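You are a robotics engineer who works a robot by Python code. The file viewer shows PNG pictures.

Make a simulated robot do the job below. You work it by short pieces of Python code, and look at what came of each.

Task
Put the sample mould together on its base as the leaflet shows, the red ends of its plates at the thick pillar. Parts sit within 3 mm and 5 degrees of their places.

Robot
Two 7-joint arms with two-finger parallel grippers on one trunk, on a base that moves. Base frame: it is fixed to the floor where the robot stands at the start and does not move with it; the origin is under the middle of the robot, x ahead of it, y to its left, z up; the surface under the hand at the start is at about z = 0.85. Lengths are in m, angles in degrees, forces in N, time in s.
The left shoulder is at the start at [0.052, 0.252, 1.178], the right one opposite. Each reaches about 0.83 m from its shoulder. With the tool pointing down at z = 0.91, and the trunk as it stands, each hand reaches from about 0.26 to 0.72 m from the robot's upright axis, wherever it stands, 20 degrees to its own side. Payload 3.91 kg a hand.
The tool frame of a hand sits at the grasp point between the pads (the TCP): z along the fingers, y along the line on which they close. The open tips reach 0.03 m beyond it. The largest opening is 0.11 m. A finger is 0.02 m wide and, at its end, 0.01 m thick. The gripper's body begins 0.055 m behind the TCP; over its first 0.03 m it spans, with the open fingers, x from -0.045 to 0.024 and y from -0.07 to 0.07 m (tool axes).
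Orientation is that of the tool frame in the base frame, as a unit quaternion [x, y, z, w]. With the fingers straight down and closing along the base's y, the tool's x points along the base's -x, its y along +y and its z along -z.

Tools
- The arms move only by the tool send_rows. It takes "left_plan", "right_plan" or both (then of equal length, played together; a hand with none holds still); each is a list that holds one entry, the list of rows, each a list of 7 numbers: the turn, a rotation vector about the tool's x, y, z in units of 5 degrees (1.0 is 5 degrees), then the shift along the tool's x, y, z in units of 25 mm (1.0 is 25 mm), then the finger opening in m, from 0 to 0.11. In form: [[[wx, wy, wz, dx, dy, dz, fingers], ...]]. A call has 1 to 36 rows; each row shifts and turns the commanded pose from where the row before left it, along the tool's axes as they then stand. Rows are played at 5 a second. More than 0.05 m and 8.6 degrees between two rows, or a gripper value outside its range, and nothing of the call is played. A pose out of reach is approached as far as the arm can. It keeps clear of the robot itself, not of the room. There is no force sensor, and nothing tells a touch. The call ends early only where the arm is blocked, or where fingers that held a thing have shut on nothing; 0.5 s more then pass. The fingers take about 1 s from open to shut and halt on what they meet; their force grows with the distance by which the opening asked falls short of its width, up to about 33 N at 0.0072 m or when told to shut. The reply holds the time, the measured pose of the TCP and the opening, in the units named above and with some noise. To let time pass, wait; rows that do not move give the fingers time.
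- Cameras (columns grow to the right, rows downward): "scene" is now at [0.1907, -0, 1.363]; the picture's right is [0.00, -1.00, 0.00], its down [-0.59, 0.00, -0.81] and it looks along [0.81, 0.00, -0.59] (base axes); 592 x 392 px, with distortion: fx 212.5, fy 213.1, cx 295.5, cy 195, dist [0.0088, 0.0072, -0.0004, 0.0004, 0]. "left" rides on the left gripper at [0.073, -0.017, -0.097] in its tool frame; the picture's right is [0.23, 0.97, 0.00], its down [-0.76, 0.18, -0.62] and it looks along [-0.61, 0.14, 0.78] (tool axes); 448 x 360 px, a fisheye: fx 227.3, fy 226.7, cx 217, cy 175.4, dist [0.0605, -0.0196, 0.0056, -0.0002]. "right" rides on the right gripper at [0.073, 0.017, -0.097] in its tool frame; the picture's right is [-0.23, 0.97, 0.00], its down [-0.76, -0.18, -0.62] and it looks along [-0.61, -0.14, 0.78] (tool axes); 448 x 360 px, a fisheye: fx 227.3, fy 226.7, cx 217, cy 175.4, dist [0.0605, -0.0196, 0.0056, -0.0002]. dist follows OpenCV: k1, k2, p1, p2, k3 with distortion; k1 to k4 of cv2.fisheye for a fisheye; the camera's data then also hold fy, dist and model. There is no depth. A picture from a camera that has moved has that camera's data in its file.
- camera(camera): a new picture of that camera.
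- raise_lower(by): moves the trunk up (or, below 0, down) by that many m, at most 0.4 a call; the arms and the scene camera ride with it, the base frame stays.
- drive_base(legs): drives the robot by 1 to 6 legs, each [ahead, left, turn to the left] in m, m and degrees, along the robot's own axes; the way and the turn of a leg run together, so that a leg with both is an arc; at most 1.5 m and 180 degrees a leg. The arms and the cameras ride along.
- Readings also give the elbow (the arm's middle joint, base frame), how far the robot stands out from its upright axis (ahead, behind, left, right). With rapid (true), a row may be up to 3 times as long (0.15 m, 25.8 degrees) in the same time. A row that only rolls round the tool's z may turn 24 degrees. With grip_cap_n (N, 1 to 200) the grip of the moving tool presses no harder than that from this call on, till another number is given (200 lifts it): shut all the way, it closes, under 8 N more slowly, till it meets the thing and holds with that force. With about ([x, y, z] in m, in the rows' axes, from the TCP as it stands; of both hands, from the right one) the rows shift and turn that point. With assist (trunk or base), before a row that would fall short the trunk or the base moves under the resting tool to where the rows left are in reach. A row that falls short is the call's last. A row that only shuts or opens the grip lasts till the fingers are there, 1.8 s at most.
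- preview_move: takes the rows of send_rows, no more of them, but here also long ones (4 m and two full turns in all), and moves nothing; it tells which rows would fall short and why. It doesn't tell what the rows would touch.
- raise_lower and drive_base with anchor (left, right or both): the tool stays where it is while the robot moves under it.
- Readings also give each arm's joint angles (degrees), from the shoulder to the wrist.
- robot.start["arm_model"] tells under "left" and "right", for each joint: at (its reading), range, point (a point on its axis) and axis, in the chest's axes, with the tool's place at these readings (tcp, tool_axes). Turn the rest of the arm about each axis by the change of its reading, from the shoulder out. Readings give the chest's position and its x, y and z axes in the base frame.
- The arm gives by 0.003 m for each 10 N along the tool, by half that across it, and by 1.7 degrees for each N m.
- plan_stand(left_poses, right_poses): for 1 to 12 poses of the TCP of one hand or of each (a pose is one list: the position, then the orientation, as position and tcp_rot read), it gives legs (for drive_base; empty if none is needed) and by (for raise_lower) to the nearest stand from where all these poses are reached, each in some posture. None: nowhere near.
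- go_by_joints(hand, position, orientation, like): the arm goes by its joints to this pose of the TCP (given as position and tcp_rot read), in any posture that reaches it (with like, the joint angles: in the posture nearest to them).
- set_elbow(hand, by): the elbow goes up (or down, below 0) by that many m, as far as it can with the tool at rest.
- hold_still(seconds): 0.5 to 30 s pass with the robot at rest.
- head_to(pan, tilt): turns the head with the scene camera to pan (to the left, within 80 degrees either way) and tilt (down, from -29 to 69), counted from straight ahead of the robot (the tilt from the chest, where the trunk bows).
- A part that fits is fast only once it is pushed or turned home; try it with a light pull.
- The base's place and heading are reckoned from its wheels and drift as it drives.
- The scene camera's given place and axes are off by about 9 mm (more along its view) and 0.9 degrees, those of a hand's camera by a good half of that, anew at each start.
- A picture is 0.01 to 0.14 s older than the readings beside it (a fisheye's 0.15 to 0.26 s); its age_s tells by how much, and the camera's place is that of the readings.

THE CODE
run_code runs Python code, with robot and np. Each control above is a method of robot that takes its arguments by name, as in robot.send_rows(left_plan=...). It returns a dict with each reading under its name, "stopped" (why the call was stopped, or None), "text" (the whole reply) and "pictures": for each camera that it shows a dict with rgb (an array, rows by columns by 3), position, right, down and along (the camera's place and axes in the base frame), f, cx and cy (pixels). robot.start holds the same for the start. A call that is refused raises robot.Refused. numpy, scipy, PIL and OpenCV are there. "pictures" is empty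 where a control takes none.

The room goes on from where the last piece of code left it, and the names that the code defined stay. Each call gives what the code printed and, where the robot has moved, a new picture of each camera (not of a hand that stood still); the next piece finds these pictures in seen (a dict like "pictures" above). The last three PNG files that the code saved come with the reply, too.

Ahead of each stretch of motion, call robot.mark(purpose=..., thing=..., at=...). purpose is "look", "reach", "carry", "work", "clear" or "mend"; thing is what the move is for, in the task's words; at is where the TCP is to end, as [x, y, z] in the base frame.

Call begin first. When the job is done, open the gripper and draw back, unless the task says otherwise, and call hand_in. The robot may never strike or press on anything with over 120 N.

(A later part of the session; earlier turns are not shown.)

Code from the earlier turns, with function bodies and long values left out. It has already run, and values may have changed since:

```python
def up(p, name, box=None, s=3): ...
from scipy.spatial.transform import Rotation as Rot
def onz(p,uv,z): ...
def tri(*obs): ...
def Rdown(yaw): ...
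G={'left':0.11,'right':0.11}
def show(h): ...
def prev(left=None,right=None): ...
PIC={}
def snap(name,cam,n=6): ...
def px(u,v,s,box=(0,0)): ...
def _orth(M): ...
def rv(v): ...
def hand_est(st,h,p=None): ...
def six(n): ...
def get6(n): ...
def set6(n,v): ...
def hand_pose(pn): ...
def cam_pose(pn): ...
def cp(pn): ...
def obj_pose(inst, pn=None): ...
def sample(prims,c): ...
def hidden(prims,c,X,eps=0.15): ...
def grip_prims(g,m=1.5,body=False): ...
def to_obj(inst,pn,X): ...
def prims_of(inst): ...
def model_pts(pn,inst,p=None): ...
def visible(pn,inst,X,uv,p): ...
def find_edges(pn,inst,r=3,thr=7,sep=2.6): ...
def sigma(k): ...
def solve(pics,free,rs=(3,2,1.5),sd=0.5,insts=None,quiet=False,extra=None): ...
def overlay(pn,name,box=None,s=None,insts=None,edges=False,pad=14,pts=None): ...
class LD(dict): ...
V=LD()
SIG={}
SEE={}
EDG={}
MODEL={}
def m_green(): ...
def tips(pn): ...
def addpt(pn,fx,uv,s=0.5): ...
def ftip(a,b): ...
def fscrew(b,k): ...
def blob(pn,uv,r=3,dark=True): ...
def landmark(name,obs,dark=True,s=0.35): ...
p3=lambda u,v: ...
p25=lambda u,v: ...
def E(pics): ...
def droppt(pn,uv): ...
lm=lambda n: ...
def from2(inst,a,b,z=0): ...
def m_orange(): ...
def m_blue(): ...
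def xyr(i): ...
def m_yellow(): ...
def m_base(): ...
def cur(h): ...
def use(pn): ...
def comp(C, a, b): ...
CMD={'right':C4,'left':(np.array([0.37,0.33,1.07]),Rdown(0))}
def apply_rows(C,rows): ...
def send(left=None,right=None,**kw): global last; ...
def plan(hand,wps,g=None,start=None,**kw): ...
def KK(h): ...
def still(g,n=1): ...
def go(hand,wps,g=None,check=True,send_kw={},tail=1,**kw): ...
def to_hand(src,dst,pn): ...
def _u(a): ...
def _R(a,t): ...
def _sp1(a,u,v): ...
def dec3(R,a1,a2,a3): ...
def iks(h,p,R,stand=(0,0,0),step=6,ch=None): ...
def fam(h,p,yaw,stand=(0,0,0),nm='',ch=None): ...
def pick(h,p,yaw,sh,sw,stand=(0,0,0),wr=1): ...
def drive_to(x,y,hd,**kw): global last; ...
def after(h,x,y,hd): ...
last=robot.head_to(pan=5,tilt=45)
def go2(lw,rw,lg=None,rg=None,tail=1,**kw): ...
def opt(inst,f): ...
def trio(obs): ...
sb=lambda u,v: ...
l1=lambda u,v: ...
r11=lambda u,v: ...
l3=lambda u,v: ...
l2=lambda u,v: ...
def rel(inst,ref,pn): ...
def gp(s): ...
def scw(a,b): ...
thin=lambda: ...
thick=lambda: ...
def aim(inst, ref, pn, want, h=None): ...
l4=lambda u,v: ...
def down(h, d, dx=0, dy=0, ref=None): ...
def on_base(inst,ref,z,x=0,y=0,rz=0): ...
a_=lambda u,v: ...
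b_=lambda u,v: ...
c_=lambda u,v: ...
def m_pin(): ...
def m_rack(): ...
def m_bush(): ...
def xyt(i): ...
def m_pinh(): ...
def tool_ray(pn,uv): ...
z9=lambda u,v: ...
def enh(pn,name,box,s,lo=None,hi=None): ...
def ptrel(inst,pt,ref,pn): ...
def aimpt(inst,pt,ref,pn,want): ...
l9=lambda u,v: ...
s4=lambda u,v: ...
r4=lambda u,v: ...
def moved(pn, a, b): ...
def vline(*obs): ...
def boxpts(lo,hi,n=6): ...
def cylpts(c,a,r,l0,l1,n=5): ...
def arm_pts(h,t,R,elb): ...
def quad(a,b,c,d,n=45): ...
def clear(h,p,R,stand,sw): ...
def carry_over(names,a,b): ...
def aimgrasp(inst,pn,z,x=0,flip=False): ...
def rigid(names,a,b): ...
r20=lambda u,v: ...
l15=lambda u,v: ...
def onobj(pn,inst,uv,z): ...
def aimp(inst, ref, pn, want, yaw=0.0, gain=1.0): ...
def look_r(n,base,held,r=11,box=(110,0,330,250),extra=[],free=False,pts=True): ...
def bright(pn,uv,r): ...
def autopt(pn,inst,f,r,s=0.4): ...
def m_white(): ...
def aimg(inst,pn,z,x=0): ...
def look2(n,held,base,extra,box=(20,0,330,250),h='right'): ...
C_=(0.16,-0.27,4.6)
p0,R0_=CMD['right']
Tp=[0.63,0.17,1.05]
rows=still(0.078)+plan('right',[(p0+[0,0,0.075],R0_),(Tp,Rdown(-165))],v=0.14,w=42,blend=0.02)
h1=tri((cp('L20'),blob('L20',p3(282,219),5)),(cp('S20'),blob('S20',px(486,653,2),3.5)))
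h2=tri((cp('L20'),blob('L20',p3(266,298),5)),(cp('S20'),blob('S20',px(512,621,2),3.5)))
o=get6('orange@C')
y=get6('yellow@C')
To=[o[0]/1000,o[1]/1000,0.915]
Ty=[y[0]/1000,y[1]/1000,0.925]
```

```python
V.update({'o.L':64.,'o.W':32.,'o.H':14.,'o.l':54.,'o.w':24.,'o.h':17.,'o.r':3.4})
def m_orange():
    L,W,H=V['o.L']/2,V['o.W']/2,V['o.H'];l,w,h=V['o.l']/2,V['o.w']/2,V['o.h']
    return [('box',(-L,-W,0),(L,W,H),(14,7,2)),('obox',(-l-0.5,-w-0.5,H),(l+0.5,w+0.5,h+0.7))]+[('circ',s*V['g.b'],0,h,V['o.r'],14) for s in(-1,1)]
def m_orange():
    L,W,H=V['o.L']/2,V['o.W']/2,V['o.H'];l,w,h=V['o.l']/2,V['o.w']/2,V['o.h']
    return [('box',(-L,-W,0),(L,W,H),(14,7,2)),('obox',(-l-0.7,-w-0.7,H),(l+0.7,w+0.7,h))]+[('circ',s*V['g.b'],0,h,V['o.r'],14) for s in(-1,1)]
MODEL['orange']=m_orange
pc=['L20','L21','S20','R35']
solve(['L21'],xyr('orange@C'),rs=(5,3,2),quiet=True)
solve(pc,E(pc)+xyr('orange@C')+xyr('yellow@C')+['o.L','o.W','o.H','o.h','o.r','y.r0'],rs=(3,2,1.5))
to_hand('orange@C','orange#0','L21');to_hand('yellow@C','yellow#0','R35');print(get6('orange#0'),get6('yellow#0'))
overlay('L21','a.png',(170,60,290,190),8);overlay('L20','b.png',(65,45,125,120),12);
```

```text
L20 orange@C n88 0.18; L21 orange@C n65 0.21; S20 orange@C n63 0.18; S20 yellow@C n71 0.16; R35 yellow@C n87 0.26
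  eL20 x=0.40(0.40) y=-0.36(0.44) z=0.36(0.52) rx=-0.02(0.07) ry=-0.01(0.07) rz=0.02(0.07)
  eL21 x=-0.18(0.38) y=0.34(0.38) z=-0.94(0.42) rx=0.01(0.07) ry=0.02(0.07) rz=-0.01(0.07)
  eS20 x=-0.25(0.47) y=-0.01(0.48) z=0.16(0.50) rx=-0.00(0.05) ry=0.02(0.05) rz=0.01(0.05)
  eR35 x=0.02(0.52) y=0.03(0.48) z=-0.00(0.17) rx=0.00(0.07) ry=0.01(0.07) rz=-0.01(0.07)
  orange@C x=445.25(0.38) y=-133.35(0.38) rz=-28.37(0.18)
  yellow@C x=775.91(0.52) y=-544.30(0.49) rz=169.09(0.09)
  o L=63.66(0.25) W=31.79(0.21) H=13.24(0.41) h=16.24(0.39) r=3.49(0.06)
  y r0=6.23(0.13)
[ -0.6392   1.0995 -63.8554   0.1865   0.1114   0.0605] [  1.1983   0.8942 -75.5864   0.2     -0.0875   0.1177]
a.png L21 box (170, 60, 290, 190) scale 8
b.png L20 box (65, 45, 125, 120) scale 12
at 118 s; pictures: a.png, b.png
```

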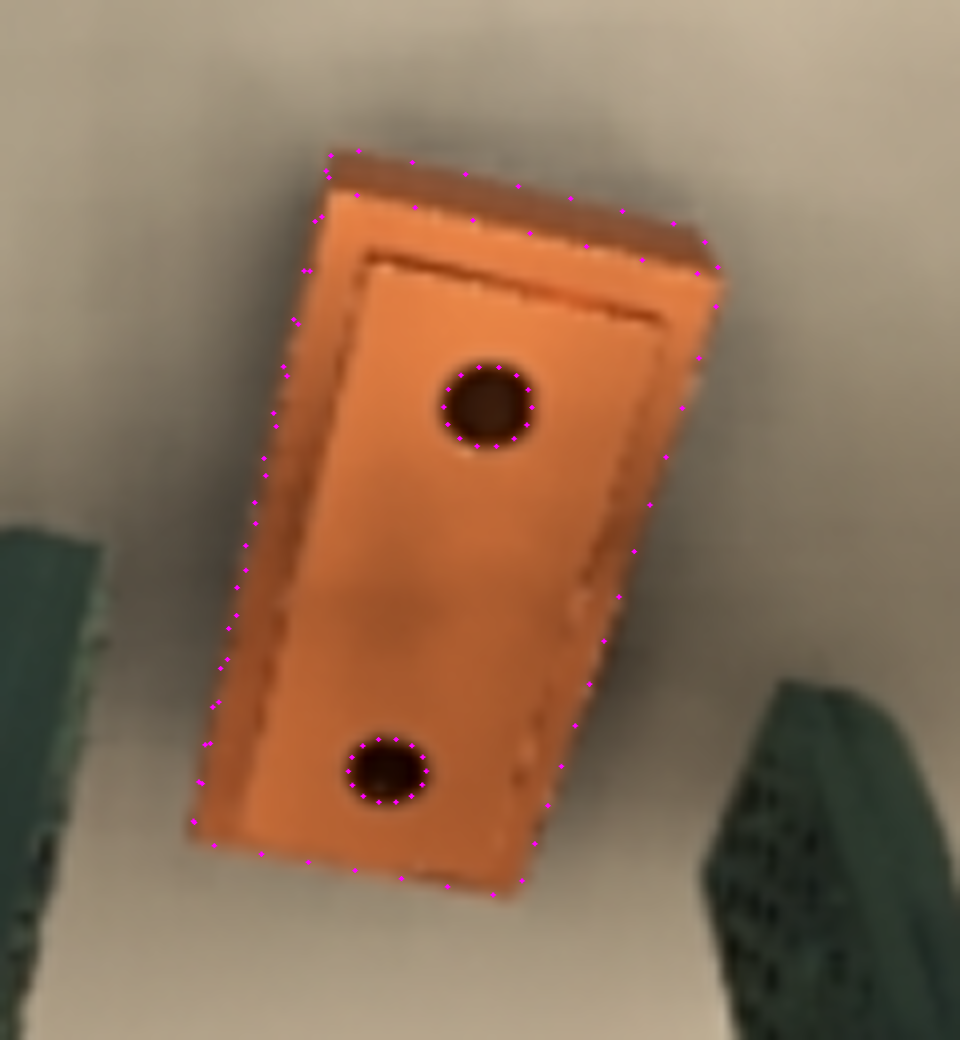

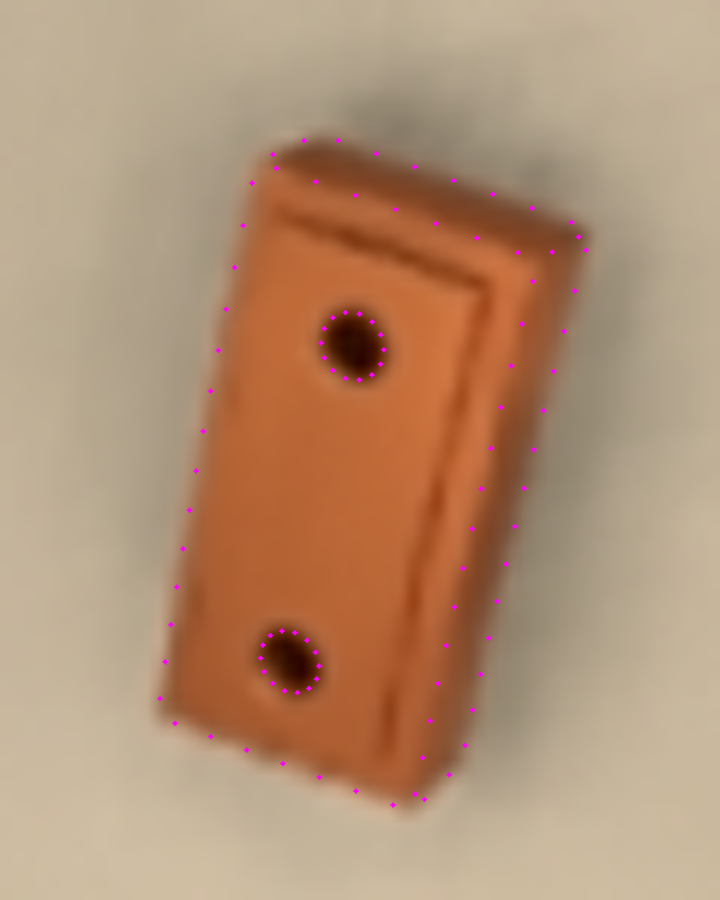

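```python
al=aimg('orange@C','L21',35.8);ar=aimg('yellow@C','R35',37.5)
robot.mark(purpose="reach",thing="orange insert and yellow plate",at=list(map(float,al[0])))
go2([al],[ar],lg=0.044,rg=0.07,v=0.06,tail=2)
snap('R36','right');snap('L22','left');SEE['R36']=['yellow@C'];SEE['L22']=['orange@C']
solve(['R36','L22'],E(['R36','L22']),rs=(4,2,1.5))
to_hand('orange@C','orange#0','L22');to_hand('yellow@C','yellow#0','R36');vo=get6('orange#0');vy=get6('yellow#0');print(vo,vy)
if abs(vo[:2]).max()<2 and abs(vy[:2]).max()<2.5 and abs(vo[2]+35.8)<1.3 and abs(vy[2]+37.5)<3 and len(EDG['R36','yellow@C'][0])>50 and len(EDG['L22','orange@C'][0])>50:
    send(still(0.0),still(0.0))
    snap('R37','right');snap('L23','left');SEE['R37']=['yellow#0'];SEE['L23']=['orange#0']
    for n in ('yellow#0','orange#0'): V[n+'.y']=0.;SIG[n+'.rx']=(0,0.15);SIG[n+'.y']=(0,0.3)
    solve(['R37','L23'],six('yellow#0')+six('orange#0'),rs=(4,2,1.5));overlay('R37','a.png',(100,0,340,260));overlay('L23','b.png',(160,70,300,210))
```

```text
8 rows: every row is in reach
t 119.7 stopped None ["left joints allow a turn about the tool's z of: [250.0, -120.0]", "right joints allow a turn about the tool's z of: [130.0, -220.0]"] chest [0.1949, -0.2763, 1.1879] base [0.1634, -0.279, 4.8]
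left [ 0.4448 -0.1341  0.888 ] (np.float64(-28.51), array([ 0.09, -0.2 ])) grip 0.0436 q [98.9, 36.5, -99.7, 136.4, 69.8, -85.6, 68.1] elbow [0.4517, 0.1734, 1.1128]
   est [ 0.4448 -0.1341  0.888 ] (np.float64(-28.51), array([ 0.09, -0.2 ])) est-cmd mm [-0.5 -2.2  1. ] cmd (np.float64(-28.45), array([0., 0.]))
right [ 0.7761 -0.5442  0.8872] (np.float64(169.05), array([0.1 , 0.07])) grip 0.0699 q [95.6, 41.2, -80.1, 72.8, -101.5, 85.2, 46.8] elbow [0.5098, -0.7001, 1.1114]
   est [ 0.7761 -0.5442  0.8872] (np.float64(169.05), array([0.1 , 0.07])) est-cmd mm [1.1 0.6 0.3] cmd (np.float64(168.92), array([-0.,  0.]))
R36 yellow@C n64 0.35; L22 orange@C n65 0.26
  eR36 x=-0.64(0.07) y=0.47(0.07) z=0.57(0.15) rx=0.01(0.07) ry=0.01(0.07) rz=0.00(0.05)
  eL22 x=0.15(0.15) y=0.32(0.07) z=-1.01(0.24) rx=0.01(0.07) ry=0.01(0.07) rz=0.01(0.07)
[ -0.0182   0.2682 -36.6939   0.0941   0.1442   0.1154] [ -0.294    0.3627 -37.6568   0.1025  -0.0499   0.0886]
t 120.8 stopped None ["left joints allow a turn about the tool's z of: [250.0, -120.0]", "right joints allow a turn about the tool's z of: [130.0, -220.0]"] chest [0.1949, -0.2762, 1.1879] base [0.1634, -0.2789, 4.8]
left [ 0.4452 -0.1327  0.8875] (np.float64(-28.46), array([ 0.07, -0.23])) grip 0.0313 q [98.9, 36.7, -99.7, 136.4, 69.8, -85.6, 68.0] elbow [0.4479, 0.1781, 1.1104]
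   est [ 0.4452 -0.1327  0.8875] (np.float64(-28.46), array([ 0.07, -0.23])) est-cmd mm [ 0.  -0.8  0.5] cmd (np.float64(-28.45), array([0., 0.]))
right [ 0.7759 -0.544   0.887 ] (np.float64(169.03), array([0.05, 0.15])) grip 0.058 q [95.5, 41.2, -80.0, 72.8, -101.4, 85.2, 46.8] elbow [0.5098, -0.7001, 1.1114]
   est [ 0.7759 -0.544   0.887 ] (np.float64(169.03), array([0.05, 0.15])) est-cmd mm [0.8 0.8 0.1] cmd (np.float64(168.92), array([-0.,  0.]))
R37 yellow#0 n58 0.24; L23 orange#0 n59 0.24
  yellow#0 x=0.01(0.10) y=0.02(0.08) z=-37.23(0.15) rx=0.02(0.14) ry=-0.04(0.18) rz=0.06(0.07)
  orange#0 x=-0.02(0.24) y=-0.14(0.12) z=-37.00(0.34) rx=0.00(0.15) ry=-0.24(0.35) rz=0.10(0.21)
a.png R37 box (100, 0, 340, 260) scale 3
b.png L23 box (160, 70, 300, 210) scale 7
at 121 s; pictures: scene, right, left, a.png, b.png
```

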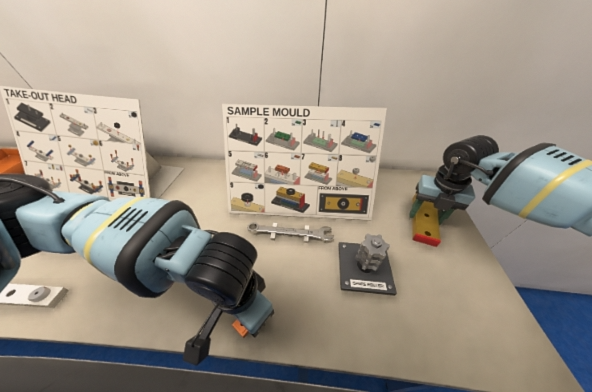

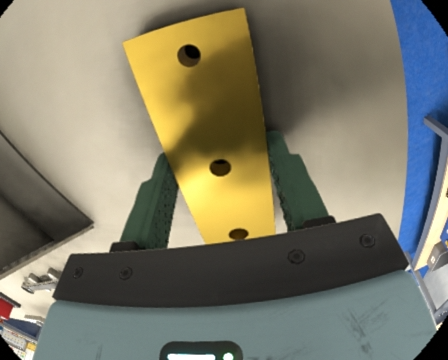

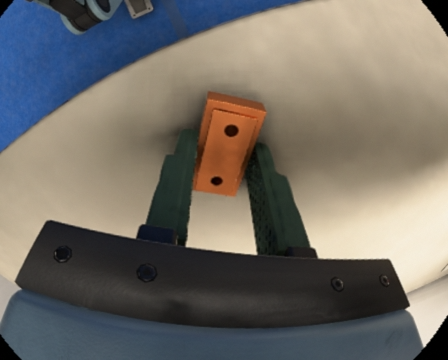

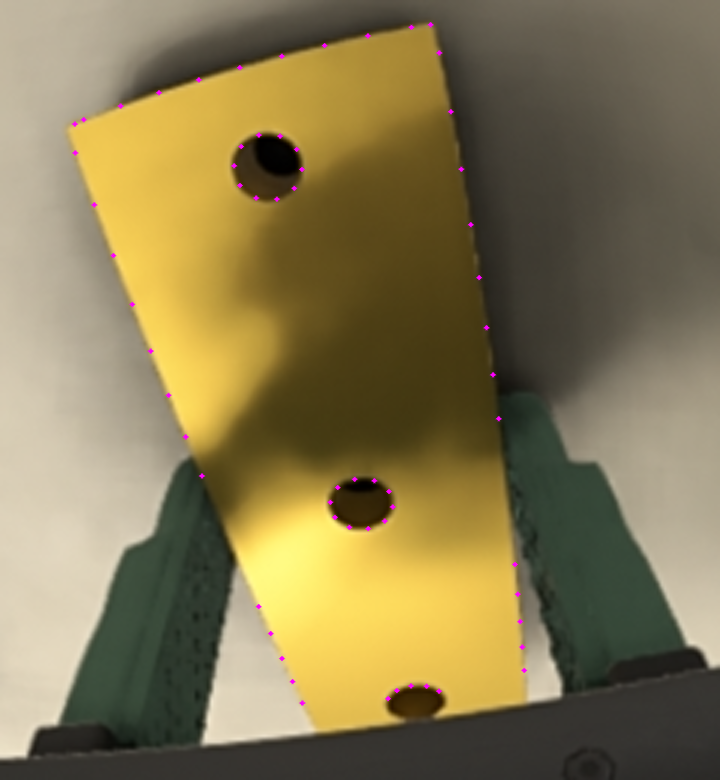

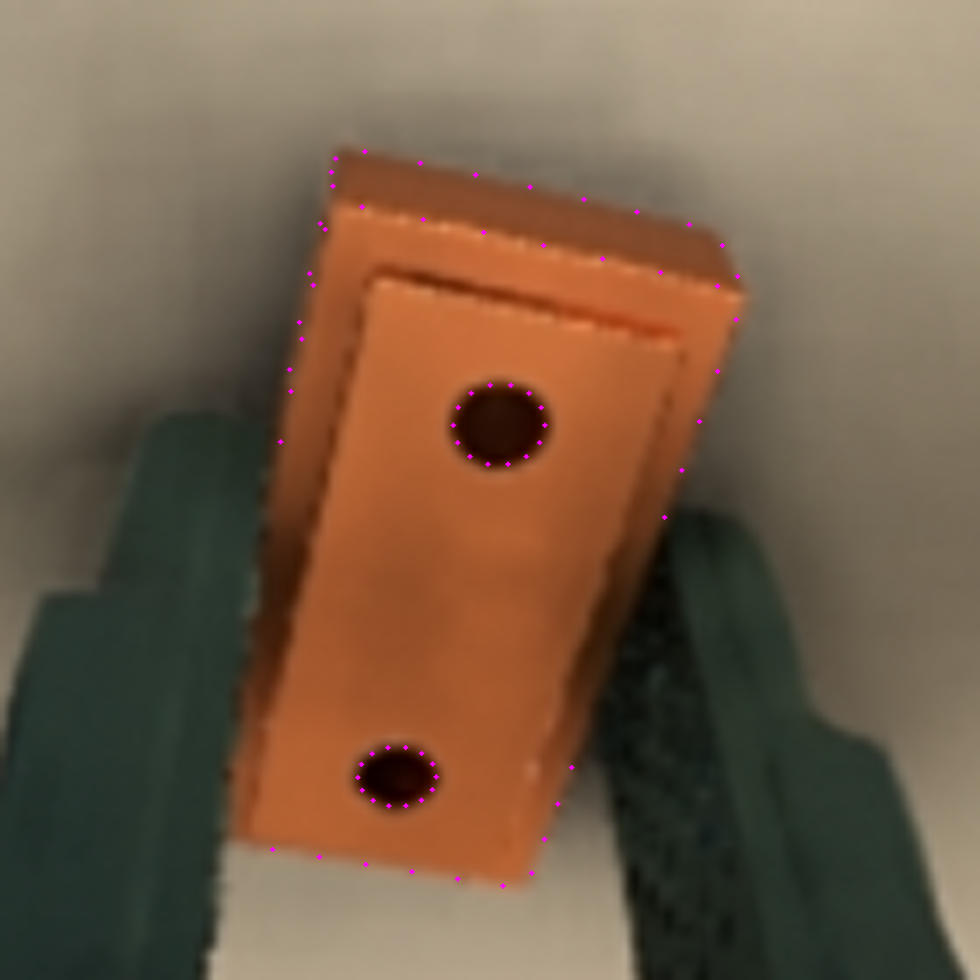

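```python
pl,Rl=CMD['left'];pr,Rr=CMD['right']
robot.mark(purpose="carry",thing="orange insert and yellow plate",at=[0.555,-0.115,1.03])
go2([(pl+[0,0,0.05],Rl),([0.555,-0.115,1.03],Rdown(-85.3))],[(pr+[0,0,0.05],Rr),([0.70,-0.53,1.04],Rdown(-150)),([0.58,-0.47,1.05],Rdown(-85.3))],v=0.14,w=42,blend=0.03,tail=0)
snap('R38','right');snap('L24','left');SEE['R38']=['yellow#0'];SEE['L24']=['orange#0']
solve(['R38','L24'],six('yellow#0')+six('orange#0'),rs=(4,2,1.5))
if last['left_grip_width']>0.029 and last['right_grip_width']>0.055 and len(EDG['L24','orange#0'][0])>40:
    D_=(0.115,0.32,4.6)
    robot.mark(purpose="carry",thing="orange insert and yellow plate",at=after('left',*D_))
    drive_to(*D_)
    snap('R39','right');snap('L25','left',10);snap('S21','scene',10)
    carry_over(['base','rack','bush'],'B','D');on_base('white@D','base@D',49)
    SEE['L25']=['base@D','white@D','rack@D','orange#0'];SEE['S21']=['base@D','white@D','rack@D']
    overlay('L25','a.png',(0,0,448,270),3);overlay('S21','b.png',(200,180,420,350),5)
```

```text
17 rows: every row is in reach
t 124.5 stopped None ["left joints allow a turn about the tool's z of: [160.0, -180.0]", "right joints allow a turn about the tool's z of: [190.0, -150.0]"] chest [0.1955, -0.2763, 1.1875] base [0.1634, -0.279, 4.8]
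left [ 0.5557 -0.1158  1.0304] (np.float64(-85.0), array([ 0.12, -0.42])) grip 0.0313 q [114.7, 37.3, -85.4, 119.2, 94.7, -93.9, -7.7] elbow [0.4594, 0.179, 1.1965]
   est [ 0.5557 -0.1158  1.0304] (np.float64(-85.0), array([ 0.12, -0.42])) est-cmd mm [ 0.7 -0.8  0.4] cmd (np.float64(-85.3), array([0., 0.]))
right [ 0.5798 -0.4707  1.0499] (np.float64(-84.97), array([ 0.28, -0.  ])) grip 0.058 q [107.1, 52.8, -72.5, 124.1, -85.2, 102.8, -18.7] elbow [0.4772, -0.7522, 1.1718]
   est [ 0.5798 -0.4707  1.0499] (np.float64(-84.97), array([ 0.28, -0.  ])) est-cmd mm [-0.2 -0.7 -0.1] cmd (np.float64(-85.3), array([0., 0.]))
R38 yellow#0 n54 0.34; L24 orange#0 n49 0.42
  yellow#0 x=0.06(0.10) y=-0.02(0.08) z=-37.38(0.18) rx=0.01(0.15) ry=-0.34(0.19) rz=0.18(0.08)
  orange#0 x=0.01(0.27) y=-0.19(0.13) z=-37.16(0.39) rx=0.02(0.15) ry=0.29(0.42) rz=-0.09(0.24)
time: 130.1
left_position: [0.5091, 0.4847, 1.0303]
left_tcp_rot: [0.68, 0.733, -0.001, 0.003]
left_grip_width: 0.0313
left_joint angles: [114.7, 37.2, -85.4, 119.2, 94.7, -94.0, -8.0]
left_elbow: [0.4169, 0.7794, 1.1923]
right_position: [0.5323, 0.1313, 1.0515]
right_tcp_rot: [0.68, 0.733, 0.001, 0.003]
right_grip_width: 0.058
right_joint angles: [107.1, 52.8, -72.5, 124.1, -85.2, 102.8, -18.6]
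right_elbow: [0.429, -0.1528, 1.1712]
trunk travel left (down, up): [-0.439, 0.075]
robot x, y, heading: [0.1162, 0.3264, 4.5]
stands out: [0.462, 0.28, 0.494, 0.57]
chest position: [0.148, 0.3267, 1.1878]
chest axes: [[0.9231, 0.0721, -0.3777], [-0.078, 0.997, -0.0002], [0.3766, 0.0297, 0.9259]]
head pan, tilt: [5.0, 45.0] None
right est-cmd [ 0.1 -2.7  0.8] (np.float64(-85.64), array([ 0.28, -0.09])) (np.float64(-85.6), array([0., 0.]))
left est-cmd [ 0.5 -3.9  0.6] (np.float64(-85.74), array([ 0.15, -0.34])) (np.float64(-85.6), array([0., 0.]))
a.png L25 box (0, 0, 448, 270) scale 3
b.png S21 box (200, 180, 420, 350) scale 5
at 130 s; pictures: scene, right, left, a.png, b.png
```

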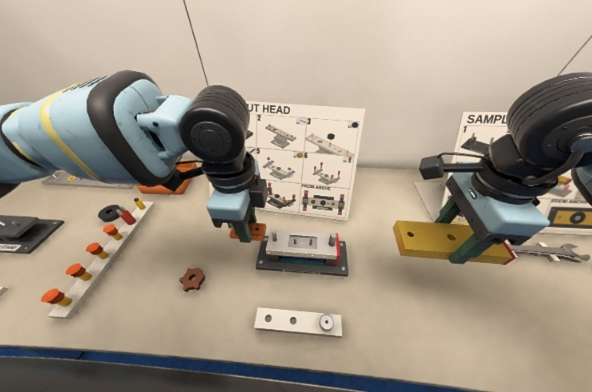

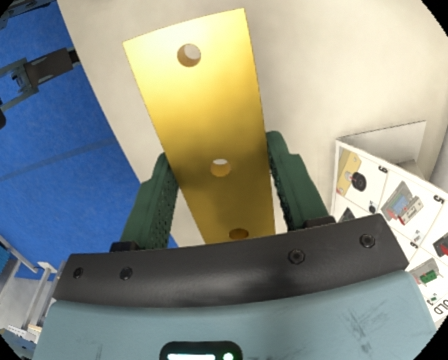

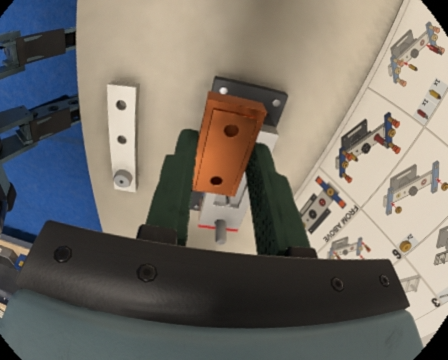

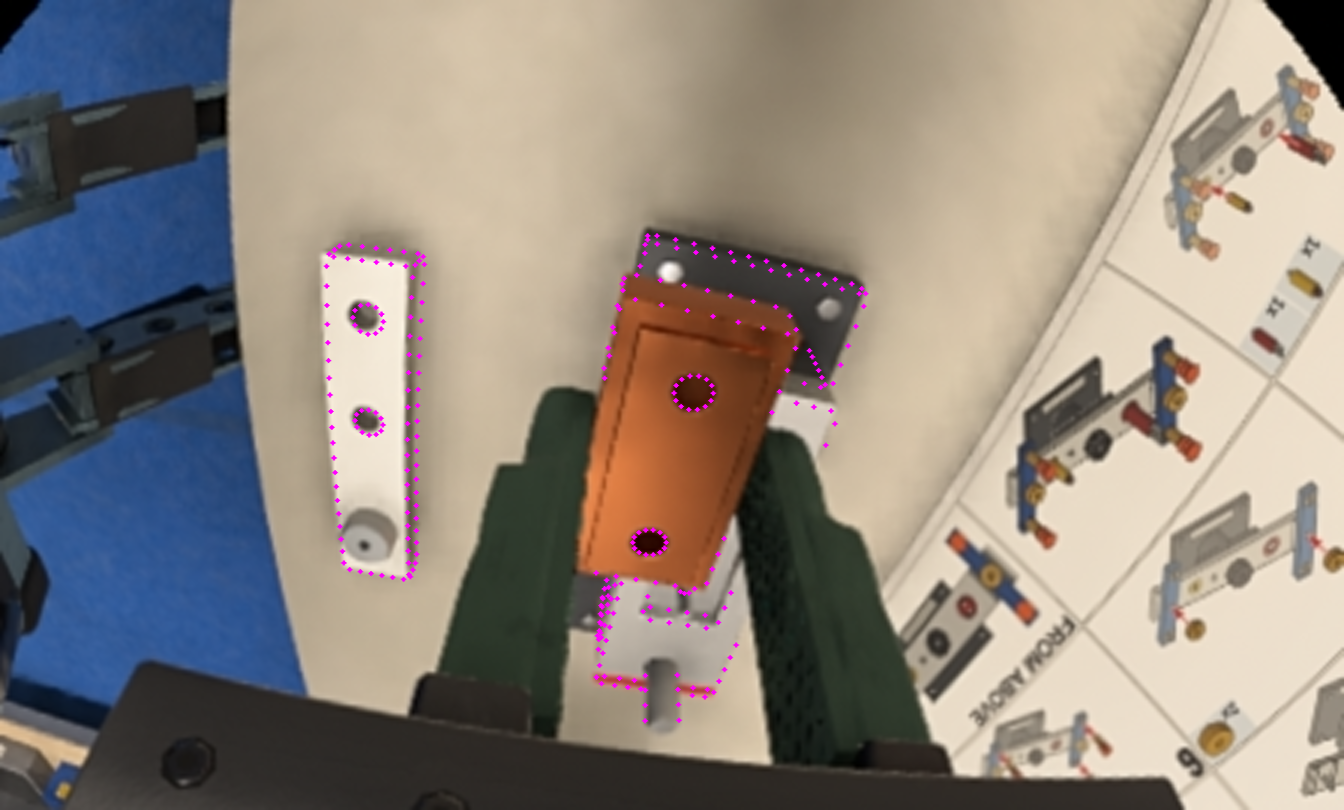

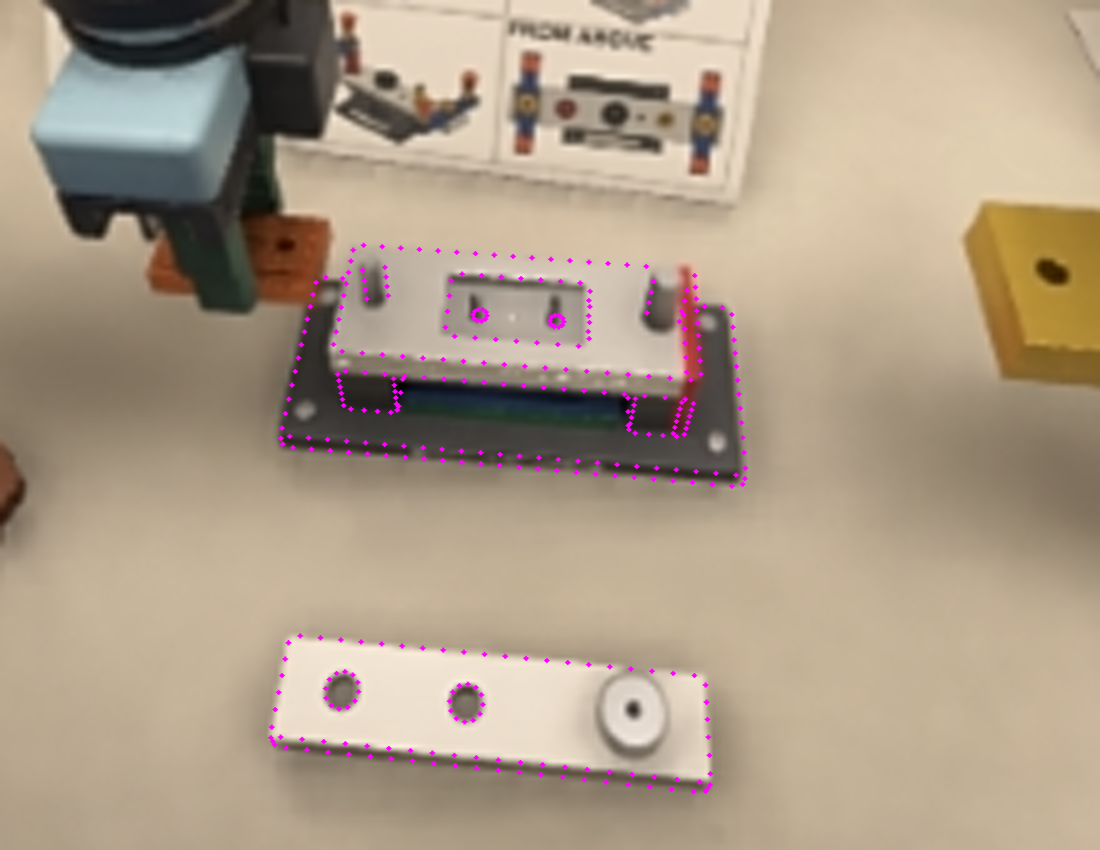

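```python
def relx(inst,ref):
    t,R=obj_pose(inst);tb,Rb=obj_pose(ref);return np.r_[((t-tb)@Rb*1000)[:2],V[inst+'.rz']-V[ref+'.rz']]
def tie(s,others=('white',)):
    return lambda:np.concatenate([(relx('rack@'+s,'base@'+s)-[-0.15,-149.9,0])/[0.15,0.15,0.04]]+[relx(o+'@'+s,'base@'+s)/[0.3,0.3,0.2] for o in others])
pd_=['L25','S21'];FD=xyr('base@D')+xyr('rack@D')+xyr('white@D')
solve(pd_,E(pd_)+FD,rs=(3,2,1.5),extra=tie('D'))
for h,n in (('right','R39'),('left','L25')):
    t,R=hand_pose(n);print(h,t-CMD[h][0]);CMD[h]=(CMD[h][0]+0.8*(t-CMD[h][0]),CMD[h][1])
set6('orange#0',[0,-0.15,-37.05,0,0,0])
a=aimp('orange#0','base@D','L25',[0.3,-0.3,80.5],gain=0.7)
robot.mark(purpose="carry",thing="orange insert",at=list(map(float,a[0])))
go('left',[(a[0]+[0,0,0.045],a[1]),a],v=0.09,blend=0.025,tail=2)
snap('L26','left',10);SEE['L26']=['base@D','white@D','rack@D','orange#0'];pd_+=['L26']
solve(['L26'],E(['L26']),rs=(4,3,2),quiet=True)
solve(pd_,E(pd_)+FD+['white@D.z']+six('orange#0'),rs=(2,1.5),extra=tie('D'))
print(rel('orange#0','base@D','L26'),rel('white@D','base@D','L26'),hand_pose('L26')[0]-CMD['left'][0])
overlay('L26','a.png',(130,0,340,260),4);
```

```text
L25 base@D n17 0.27; L25 white@D n27 0.37; L25 rack@D n97 0.29; L25 orange#0 n55 0.44; S21 base@D n55 0.24; S21 white@D n97 0.28; S21 rack@D n60 0.22; x x n6 0.35
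  eL25 x=0.36(0.50) y=-0.35(0.50) z=-0.19(0.27) rx=0.01(0.06) ry=-0.01(0.06) rz=0.02(0.06)
  eS21 x=-0.36(0.50) y=0.35(0.50) z=-0.08(0.44) rx=0.04(0.06) ry=0.05(0.06) rz=0.01(0.06)
  base@D x=555.63(0.53) y=382.92(0.53) rz=-84.92(0.08)
  rack@D x=406.29(0.52) y=369.79(0.52) rz=-84.93(0.09)
  white@D x=555.43(0.54) y=382.80(0.53) rz=-84.86(0.15)
right [-0.0002 -0.0032  0.0007]
left [ 0.0007 -0.0045  0.0004]
14 rows: every row is in reach
t 133.0 stopped None ["left joints allow a turn about the tool's z of: [160.0, -180.0]"] chest [0.1489, 0.3273, 1.1867] base [0.1162, 0.3262, 4.5]
left [0.5557 0.3822 0.9682] (np.float64(-85.24), array([-0.07, -0.24])) grip 0.0313 q [109.8, 17.9, -90.7, 101.0, 87.5, -88.8, -6.6] elbow [0.4644, 0.677, 1.1637]
   est [0.5557 0.3822 0.9682] (np.float64(-85.24), array([-0.07, -0.24])) est-cmd mm [ 0.4 -1.5  0.5] cmd (np.float64(-85.08), array([0., 0.]))
L25 base@D n18 0.36; L25 white@D n27 0.33; L25 rack@D n97 0.30; L25 orange#0 n56 0.40; S21 base@D n53 0.26; S21 white@D n99 0.28; S21 rack@D n60 0.23; L26 base@D n24 0.48; L26 white@D n39 0.39; L26 rack@D n87 0.22; L26 orange#0 n58 0.37; x x n6 0.48
  eL25 x=0.29(0.41) y=-0.61(0.40) z=-0.13(0.27) rx=0.00(0.06) ry=-0.03(0.06) rz=-0.01(0.06)
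  eS21 x=-0.43(0.47) y=0.27(0.47) z=0.13(0.45) rx=0.04(0.05) ry=0.05(0.05) rz=0.00(0.06)
  eL26 x=0.14(0.40) y=0.34(0.40) z=-0.14(0.21) rx=-0.02(0.06) ry=0.04(0.06) rz=0.03(0.05)
  base@D x=555.41(0.40) y=382.74(0.40) rz=-84.93(0.07)
  rack@D x=406.22(0.40) y=369.63(0.41) rz=-84.93(0.07)
  white@D x=555.18(0.40) y=382.72(0.40) rz=-84.94(0.11) z=49.80(0.25)
  orange#0 x=-0.36(0.19) y=-0.28(0.09) z=-36.64(0.27) rx=0.01(0.14) ry=0.50(0.29) rz=-0.07(0.17)
[ 0.18 -0.25 81.54 -0.08  0.3  -0.34] [-0.01 -0.22 49.8   0.    0.   -0.01] [ 0.0002 -0.0014  0.0007]
a.png L26 box (130, 0, 340, 260) scale 4
at 133 s; pictures: scene, left, a.png
```

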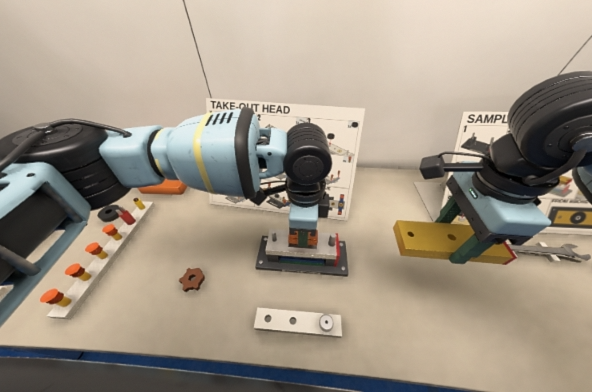

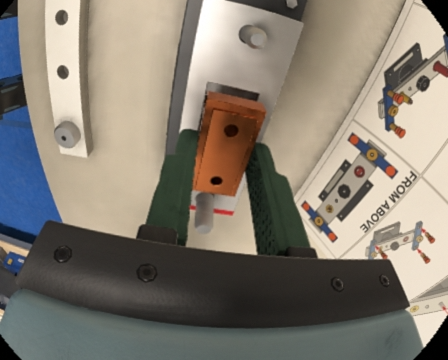

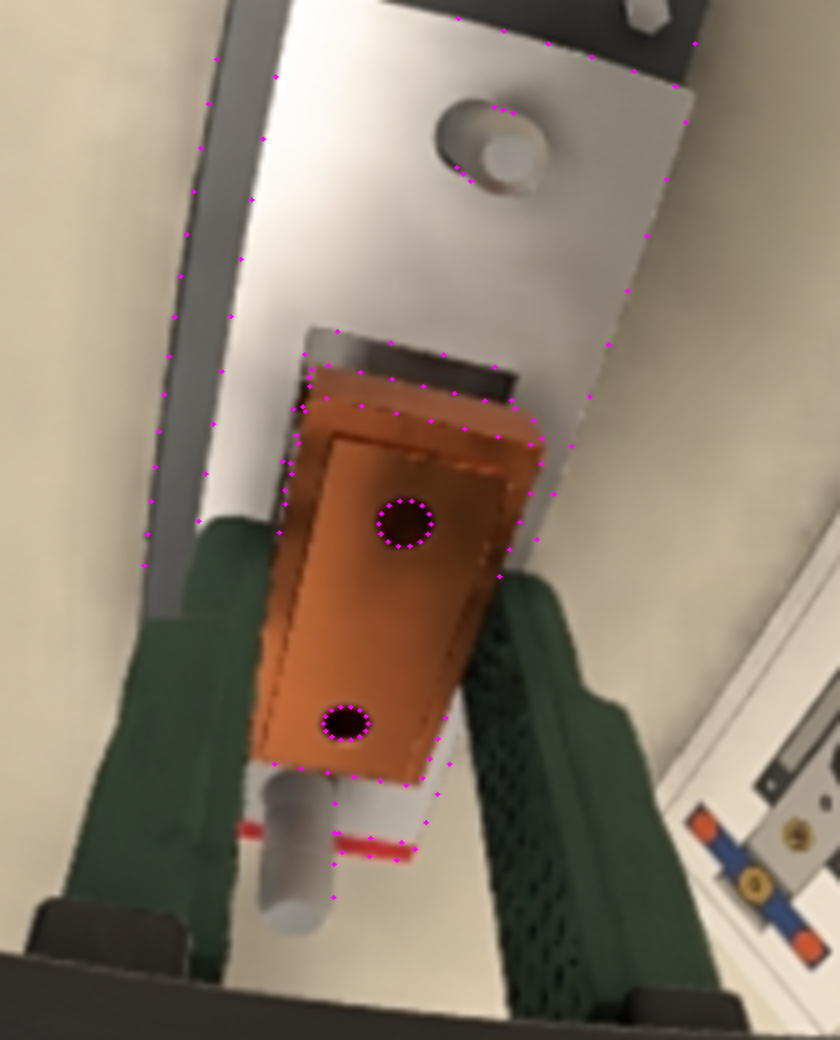

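```python
Rn=Rot.from_euler('z',0.25,degrees=True)*CMD['left'][1]
a0=(down('left',3,0,0,'base@D')[0],Rn);a=(down('left',81.5-69.5,0,0,'base@D')[0],Rn)
robot.mark(purpose="carry",thing="orange insert",at=list(map(float,a[0])))
go('left',[a0,a],v=0.015,tail=1)
look2('L27','orange#0','base@D',['white@D','rack@D'],(130,0,340,260),'left')
```

```text
8 rows: every row is in reach
t 134.7 stopped None ["left joints allow a turn about the tool's z of: [160.0, -180.0]"] chest [0.1489, 0.3273, 1.1867] base [0.1162, 0.3262, 4.5]
left [0.5556 0.3826 0.9563] (np.float64(-85.22), array([-0.04, -0.22])) grip 0.0313 q [108.7, 18.0, -91.4, 101.0, 86.2, -88.0, -6.6] elbow [0.4625, 0.6791, 1.1588]
   est [0.5556 0.3826 0.9563] (np.float64(-85.22), array([-0.04, -0.22])) est-cmd mm [ 0.3 -1.1  0.6] cmd (np.float64(-84.83), array([0., 0.]))
L27 white@D n30 0.24; L27 rack@D n87 0.19; L27 orange#0 n58 0.33; L27 base@D n28 0.48
  eL27 x=-0.80(0.09) y=-0.02(0.09) z=0.52(0.15) rx=-0.03(0.05) ry=0.03(0.05) rz=0.01(0.04)
  orange#0 x=-0.21(0.24) y=-0.19(0.10) z=-36.87(0.34) rx=0.01(0.10) ry=0.11(0.36) rz=-0.15(0.22)
hand-cmd [-0.5 -1.2  0.9] rel [ 0.09 -0.87 69.52 -0.09 -0.1  -0.42]
a.png L27 box (130, 0, 340, 260) scale 3
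at 135 s; pictures: scene, left, a.png
```

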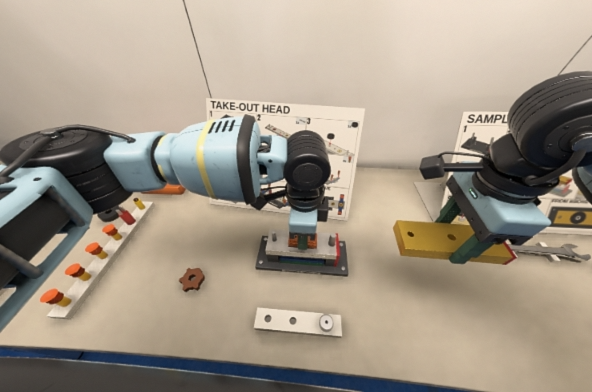

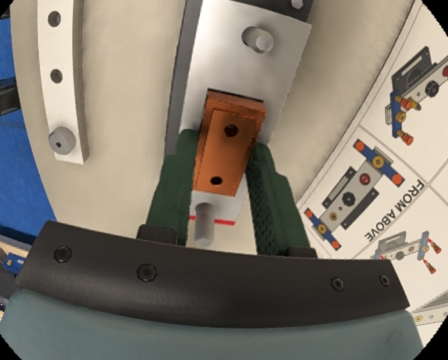

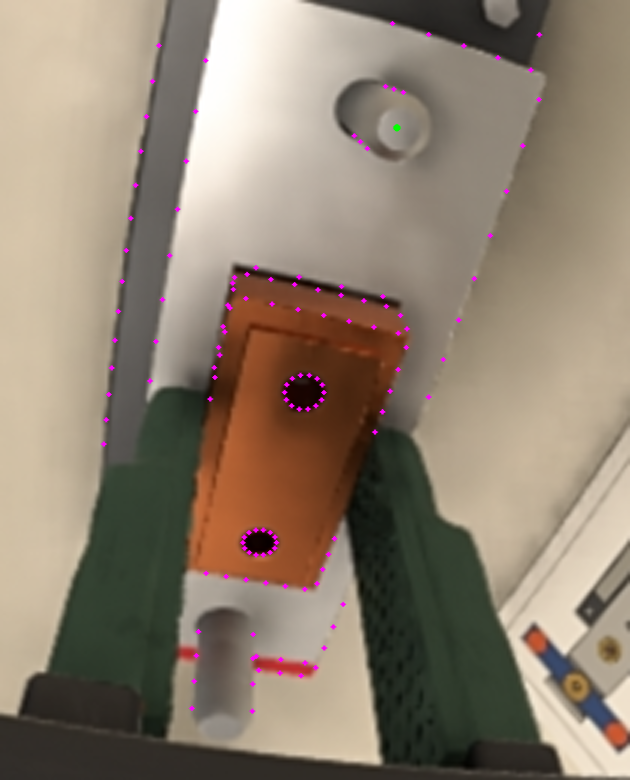

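```python
Rn=Rot.from_euler('z',0.15,degrees=True)*CMD['left'][1]
a0=(down('left',1,0,0.6,'base@D')[0],Rn);a=(down('left',69.5-59.8,0,0.6,'base@D')[0],Rn)
robot.mark(purpose="carry",thing="orange insert",at=list(map(float,a[0])))
go('left',[a0,a],v=0.013,tail=2)
SIG['orange#0.z']=(-36.9,0.5);SIG['orange#0.ry']=(0,0.5)
look2('L28','orange#0','base@D',['white@D','rack@D'],(130,0,340,260),'left');up(PIC['L28'],'b.png',(170,70,290,220),7)
```

```text
9 rows: every row is in reach
t 136.6 stopped None ["left joints allow a turn about the tool's z of: [160.0, -180.0]"] chest [0.1487, 0.327, 1.1867] base [0.1163, 0.3262, 4.5]
left [0.5566 0.383  0.948 ] (np.float64(-84.76), array([-0.  , -0.34])) grip 0.0313 q [107.8, 18.0, -91.8, 100.7, 85.3, -87.3, -6.4] elbow [0.4648, 0.6761, 1.1531]
   est [0.5566 0.383  0.948 ] (np.float64(-84.76), array([-0.  , -0.34])) est-cmd mm [ 0.7 -0.7  2. ] cmd (np.float64(-84.68), array([0., 0.]))
L28 white@D n32 0.21; L28 rack@D n87 0.20; L28 orange#0 n48 0.42; L28 base@D n22 0.51
  eL28 x=-0.91(0.08) y=0.02(0.07) z=-0.59(0.14) rx=0.02(0.05) ry=0.03(0.04) rz=-0.01(0.04)
  orange#0 x=-0.04(0.26) y=-0.11(0.11) z=-37.06(0.34) rx=0.00(0.10) ry=0.04(0.31) rz=-0.13(0.24)
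hand-cmd [-0.1 -0.9  1.7] rel [ 0.02  0.25 60.37 -0.03 -0.25  0.02]
a.png L28 box (130, 0, 340, 260) scale 3
at 137 s; pictures: scene, left, a.png, b.png
```

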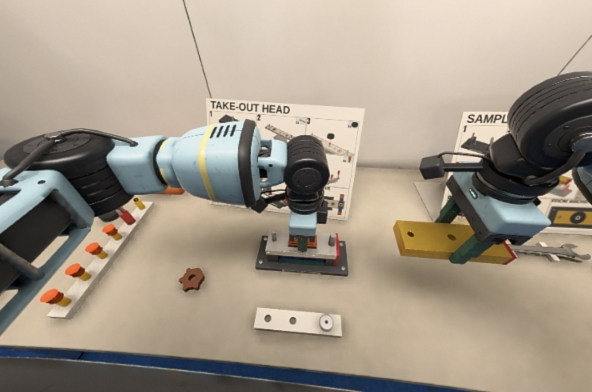

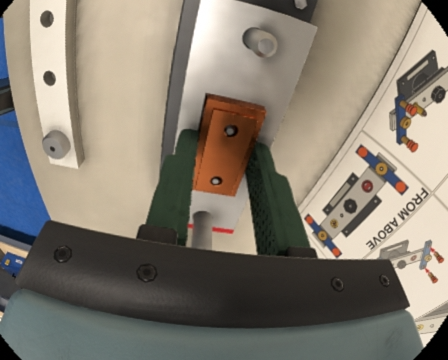

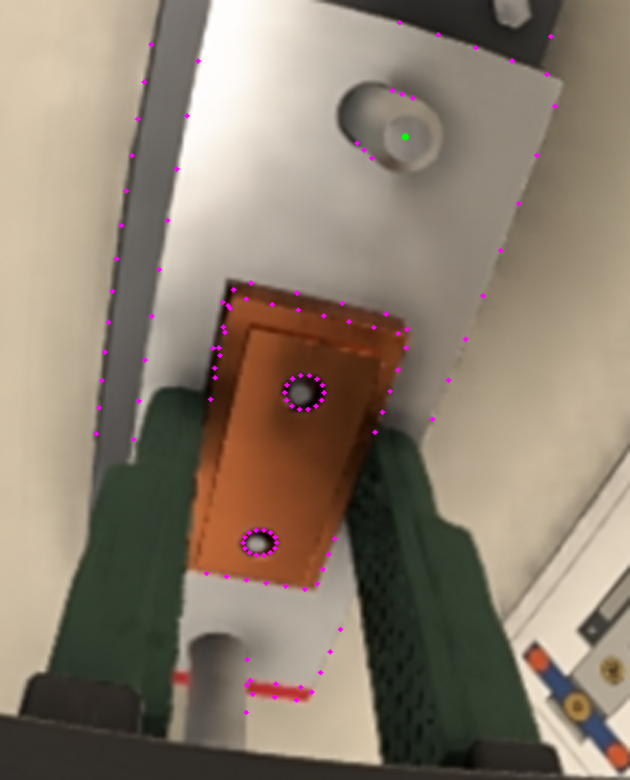

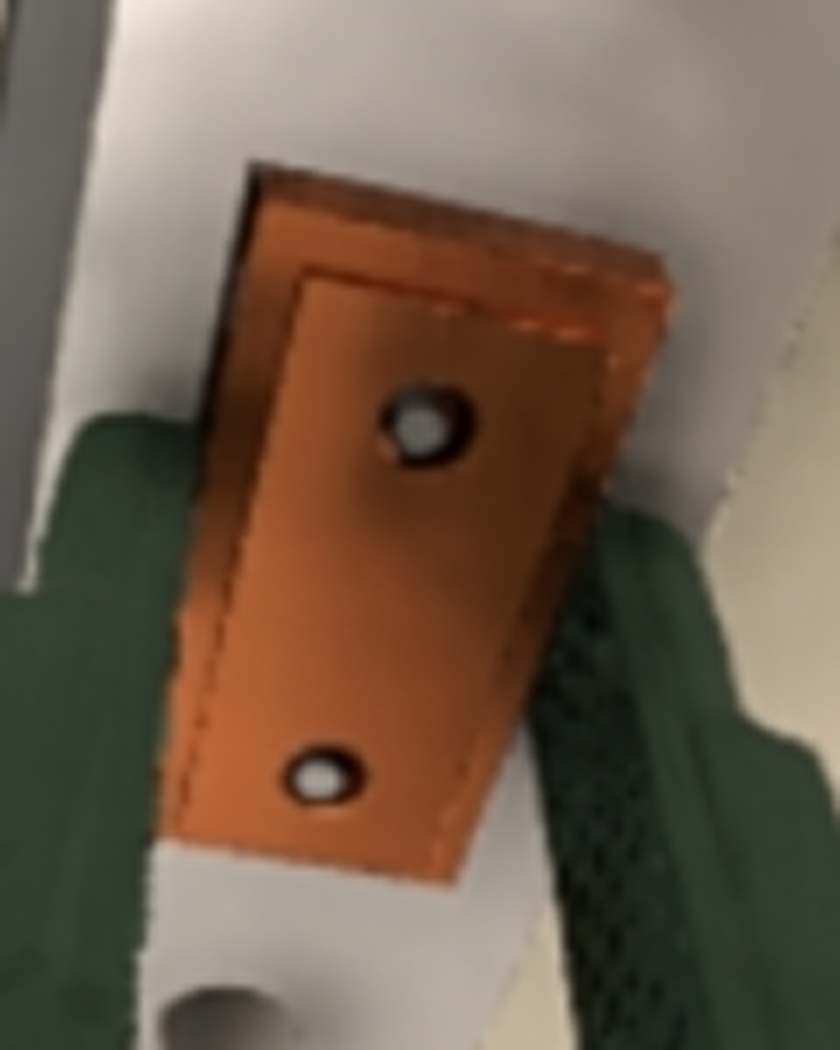

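```python
p0,R0_=CMD['left'];Tp=[0.385,0.385,1.02]
robot.mark(purpose="clear",thing="orange insert",at=Tp)
send(left=still(0.046))
snap('L29','left',10);on_base('orange@D','base@D',59.5);SEE['L29']=['base@D','white@D','rack@D','orange@D'];set6('eL29',get6('eL28'))
solve(['L29'],E(['L29'])+xyr('orange@D')+['orange@D.z'],rs=(2,1.5));print(rel('orange@D','base@D','L29'));up(PIC['L29'],'b.png',(170,70,290,220),7)
go('left',[(p0+[0,0,0.06],R0_),(Tp,Rdown(5))],v=0.13,w=42,blend=0.02,tail=1)
snap('L30','left',10);snap('S22','scene',10);SEE['L30']=['base@D','white@D','rack@D','orange@D','bush@D'];rigid(['bush'],'B','D')
solve(['L30'],E(['L30']),rs=(3,2),quiet=True)
solve(['L29','L30'],E(['L29','L30'])+xyr('orange@D')+['orange@D.z','white@D.z','bush@D.x','bush@D.y'],rs=(2,1.5));print(rel('orange@D','base@D','L29'))
up(PIC['L30'],'a.png',(90,50,320,260),5)
```

```text
t 137.2 stopped None ["left joints allow a turn about the tool's z of: [160.0, -180.0]"] chest [0.1486, 0.3273, 1.1868] base [0.1163, 0.3262, 4.5]
left [0.557  0.3836 0.948 ] (np.float64(-84.75), array([-0.01, -0.21])) grip 0.0455 q [107.8, 18.0, -91.8, 100.6, 85.3, -87.4, -6.5] elbow [0.4648, 0.6761, 1.1531]
   est [0.557  0.3836 0.948 ] (np.float64(-84.75), array([-0.01, -0.21])) est-cmd mm [ 1.1 -0.2  2. ] cmd (np.float64(-84.68), array([0., 0.]))
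L29 base@D n24 0.46; L29 white@D n40 0.21; L29 rack@D n87 0.20; L29 orange@D n57 0.43
  eL29 x=-0.95(0.07) y=-0.21(0.07) z=-0.60(0.13) rx=-0.01(0.05) ry=0.03(0.04) rz=-0.01(0.03)
  orange@D x=555.58(0.15) y=382.85(0.21) rz=-85.03(0.23) z=60.41(0.36)
[-0.1   0.19 60.41  0.    0.   -0.1 ]
17 rows: every row is in reach
t 140.9 stopped None ["left joints allow a turn about the tool's z of: [280.0, -60.0]"] chest [0.1488, 0.3273, 1.1864] base [0.1163, 0.3262, 4.5]
left [0.3843 0.3846 1.0208] (np.float64(4.7), array([-0.02, -0.27])) grip 0.0455 q [116.0, 18.8, -86.2, 133.6, 95.9, -90.9, 115.2] elbow [0.4646, 0.684, 1.2004]
   est [0.3843 0.3846 1.0208] (np.float64(4.7), array([-0.02, -0.27])) est-cmd mm [-0.7 -0.4  0.8] cmd (np.float64(5.0), array([0., 0.]))
L29 base@D n24 0.49; L29 white@D n36 0.25; L29 rack@D n87 0.20; L29 orange@D n57 0.44; L30 base@D n74 0.36; L30 white@D n41 0.55; L30 rack@D n100 0.22; L30 orange@D n25 0.54; L30 bush@D n28 0.29
  eL29 x=-0.96(0.07) y=-0.22(0.08) z=-0.79(0.17) rx=-0.01(0.05) ry=0.07(0.05) rz=-0.01(0.03)
  eL30 x=-0.51(0.17) y=0.23(0.21) z=0.38(0.24) rx=0.02(0.06) ry=0.04(0.06) rz=0.01(0.04)
  orange@D x=555.56(0.13) y=382.84(0.16) rz=-85.00(0.23) z=60.17(0.27)
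  white@D z=49.46(0.20)
  bush@D x=411.14(0.19) y=314.88(0.21)
[-0.09  0.17 60.17  0.    0.   -0.08]
at 141 s; pictures: scene, left, b.png, a.png
```

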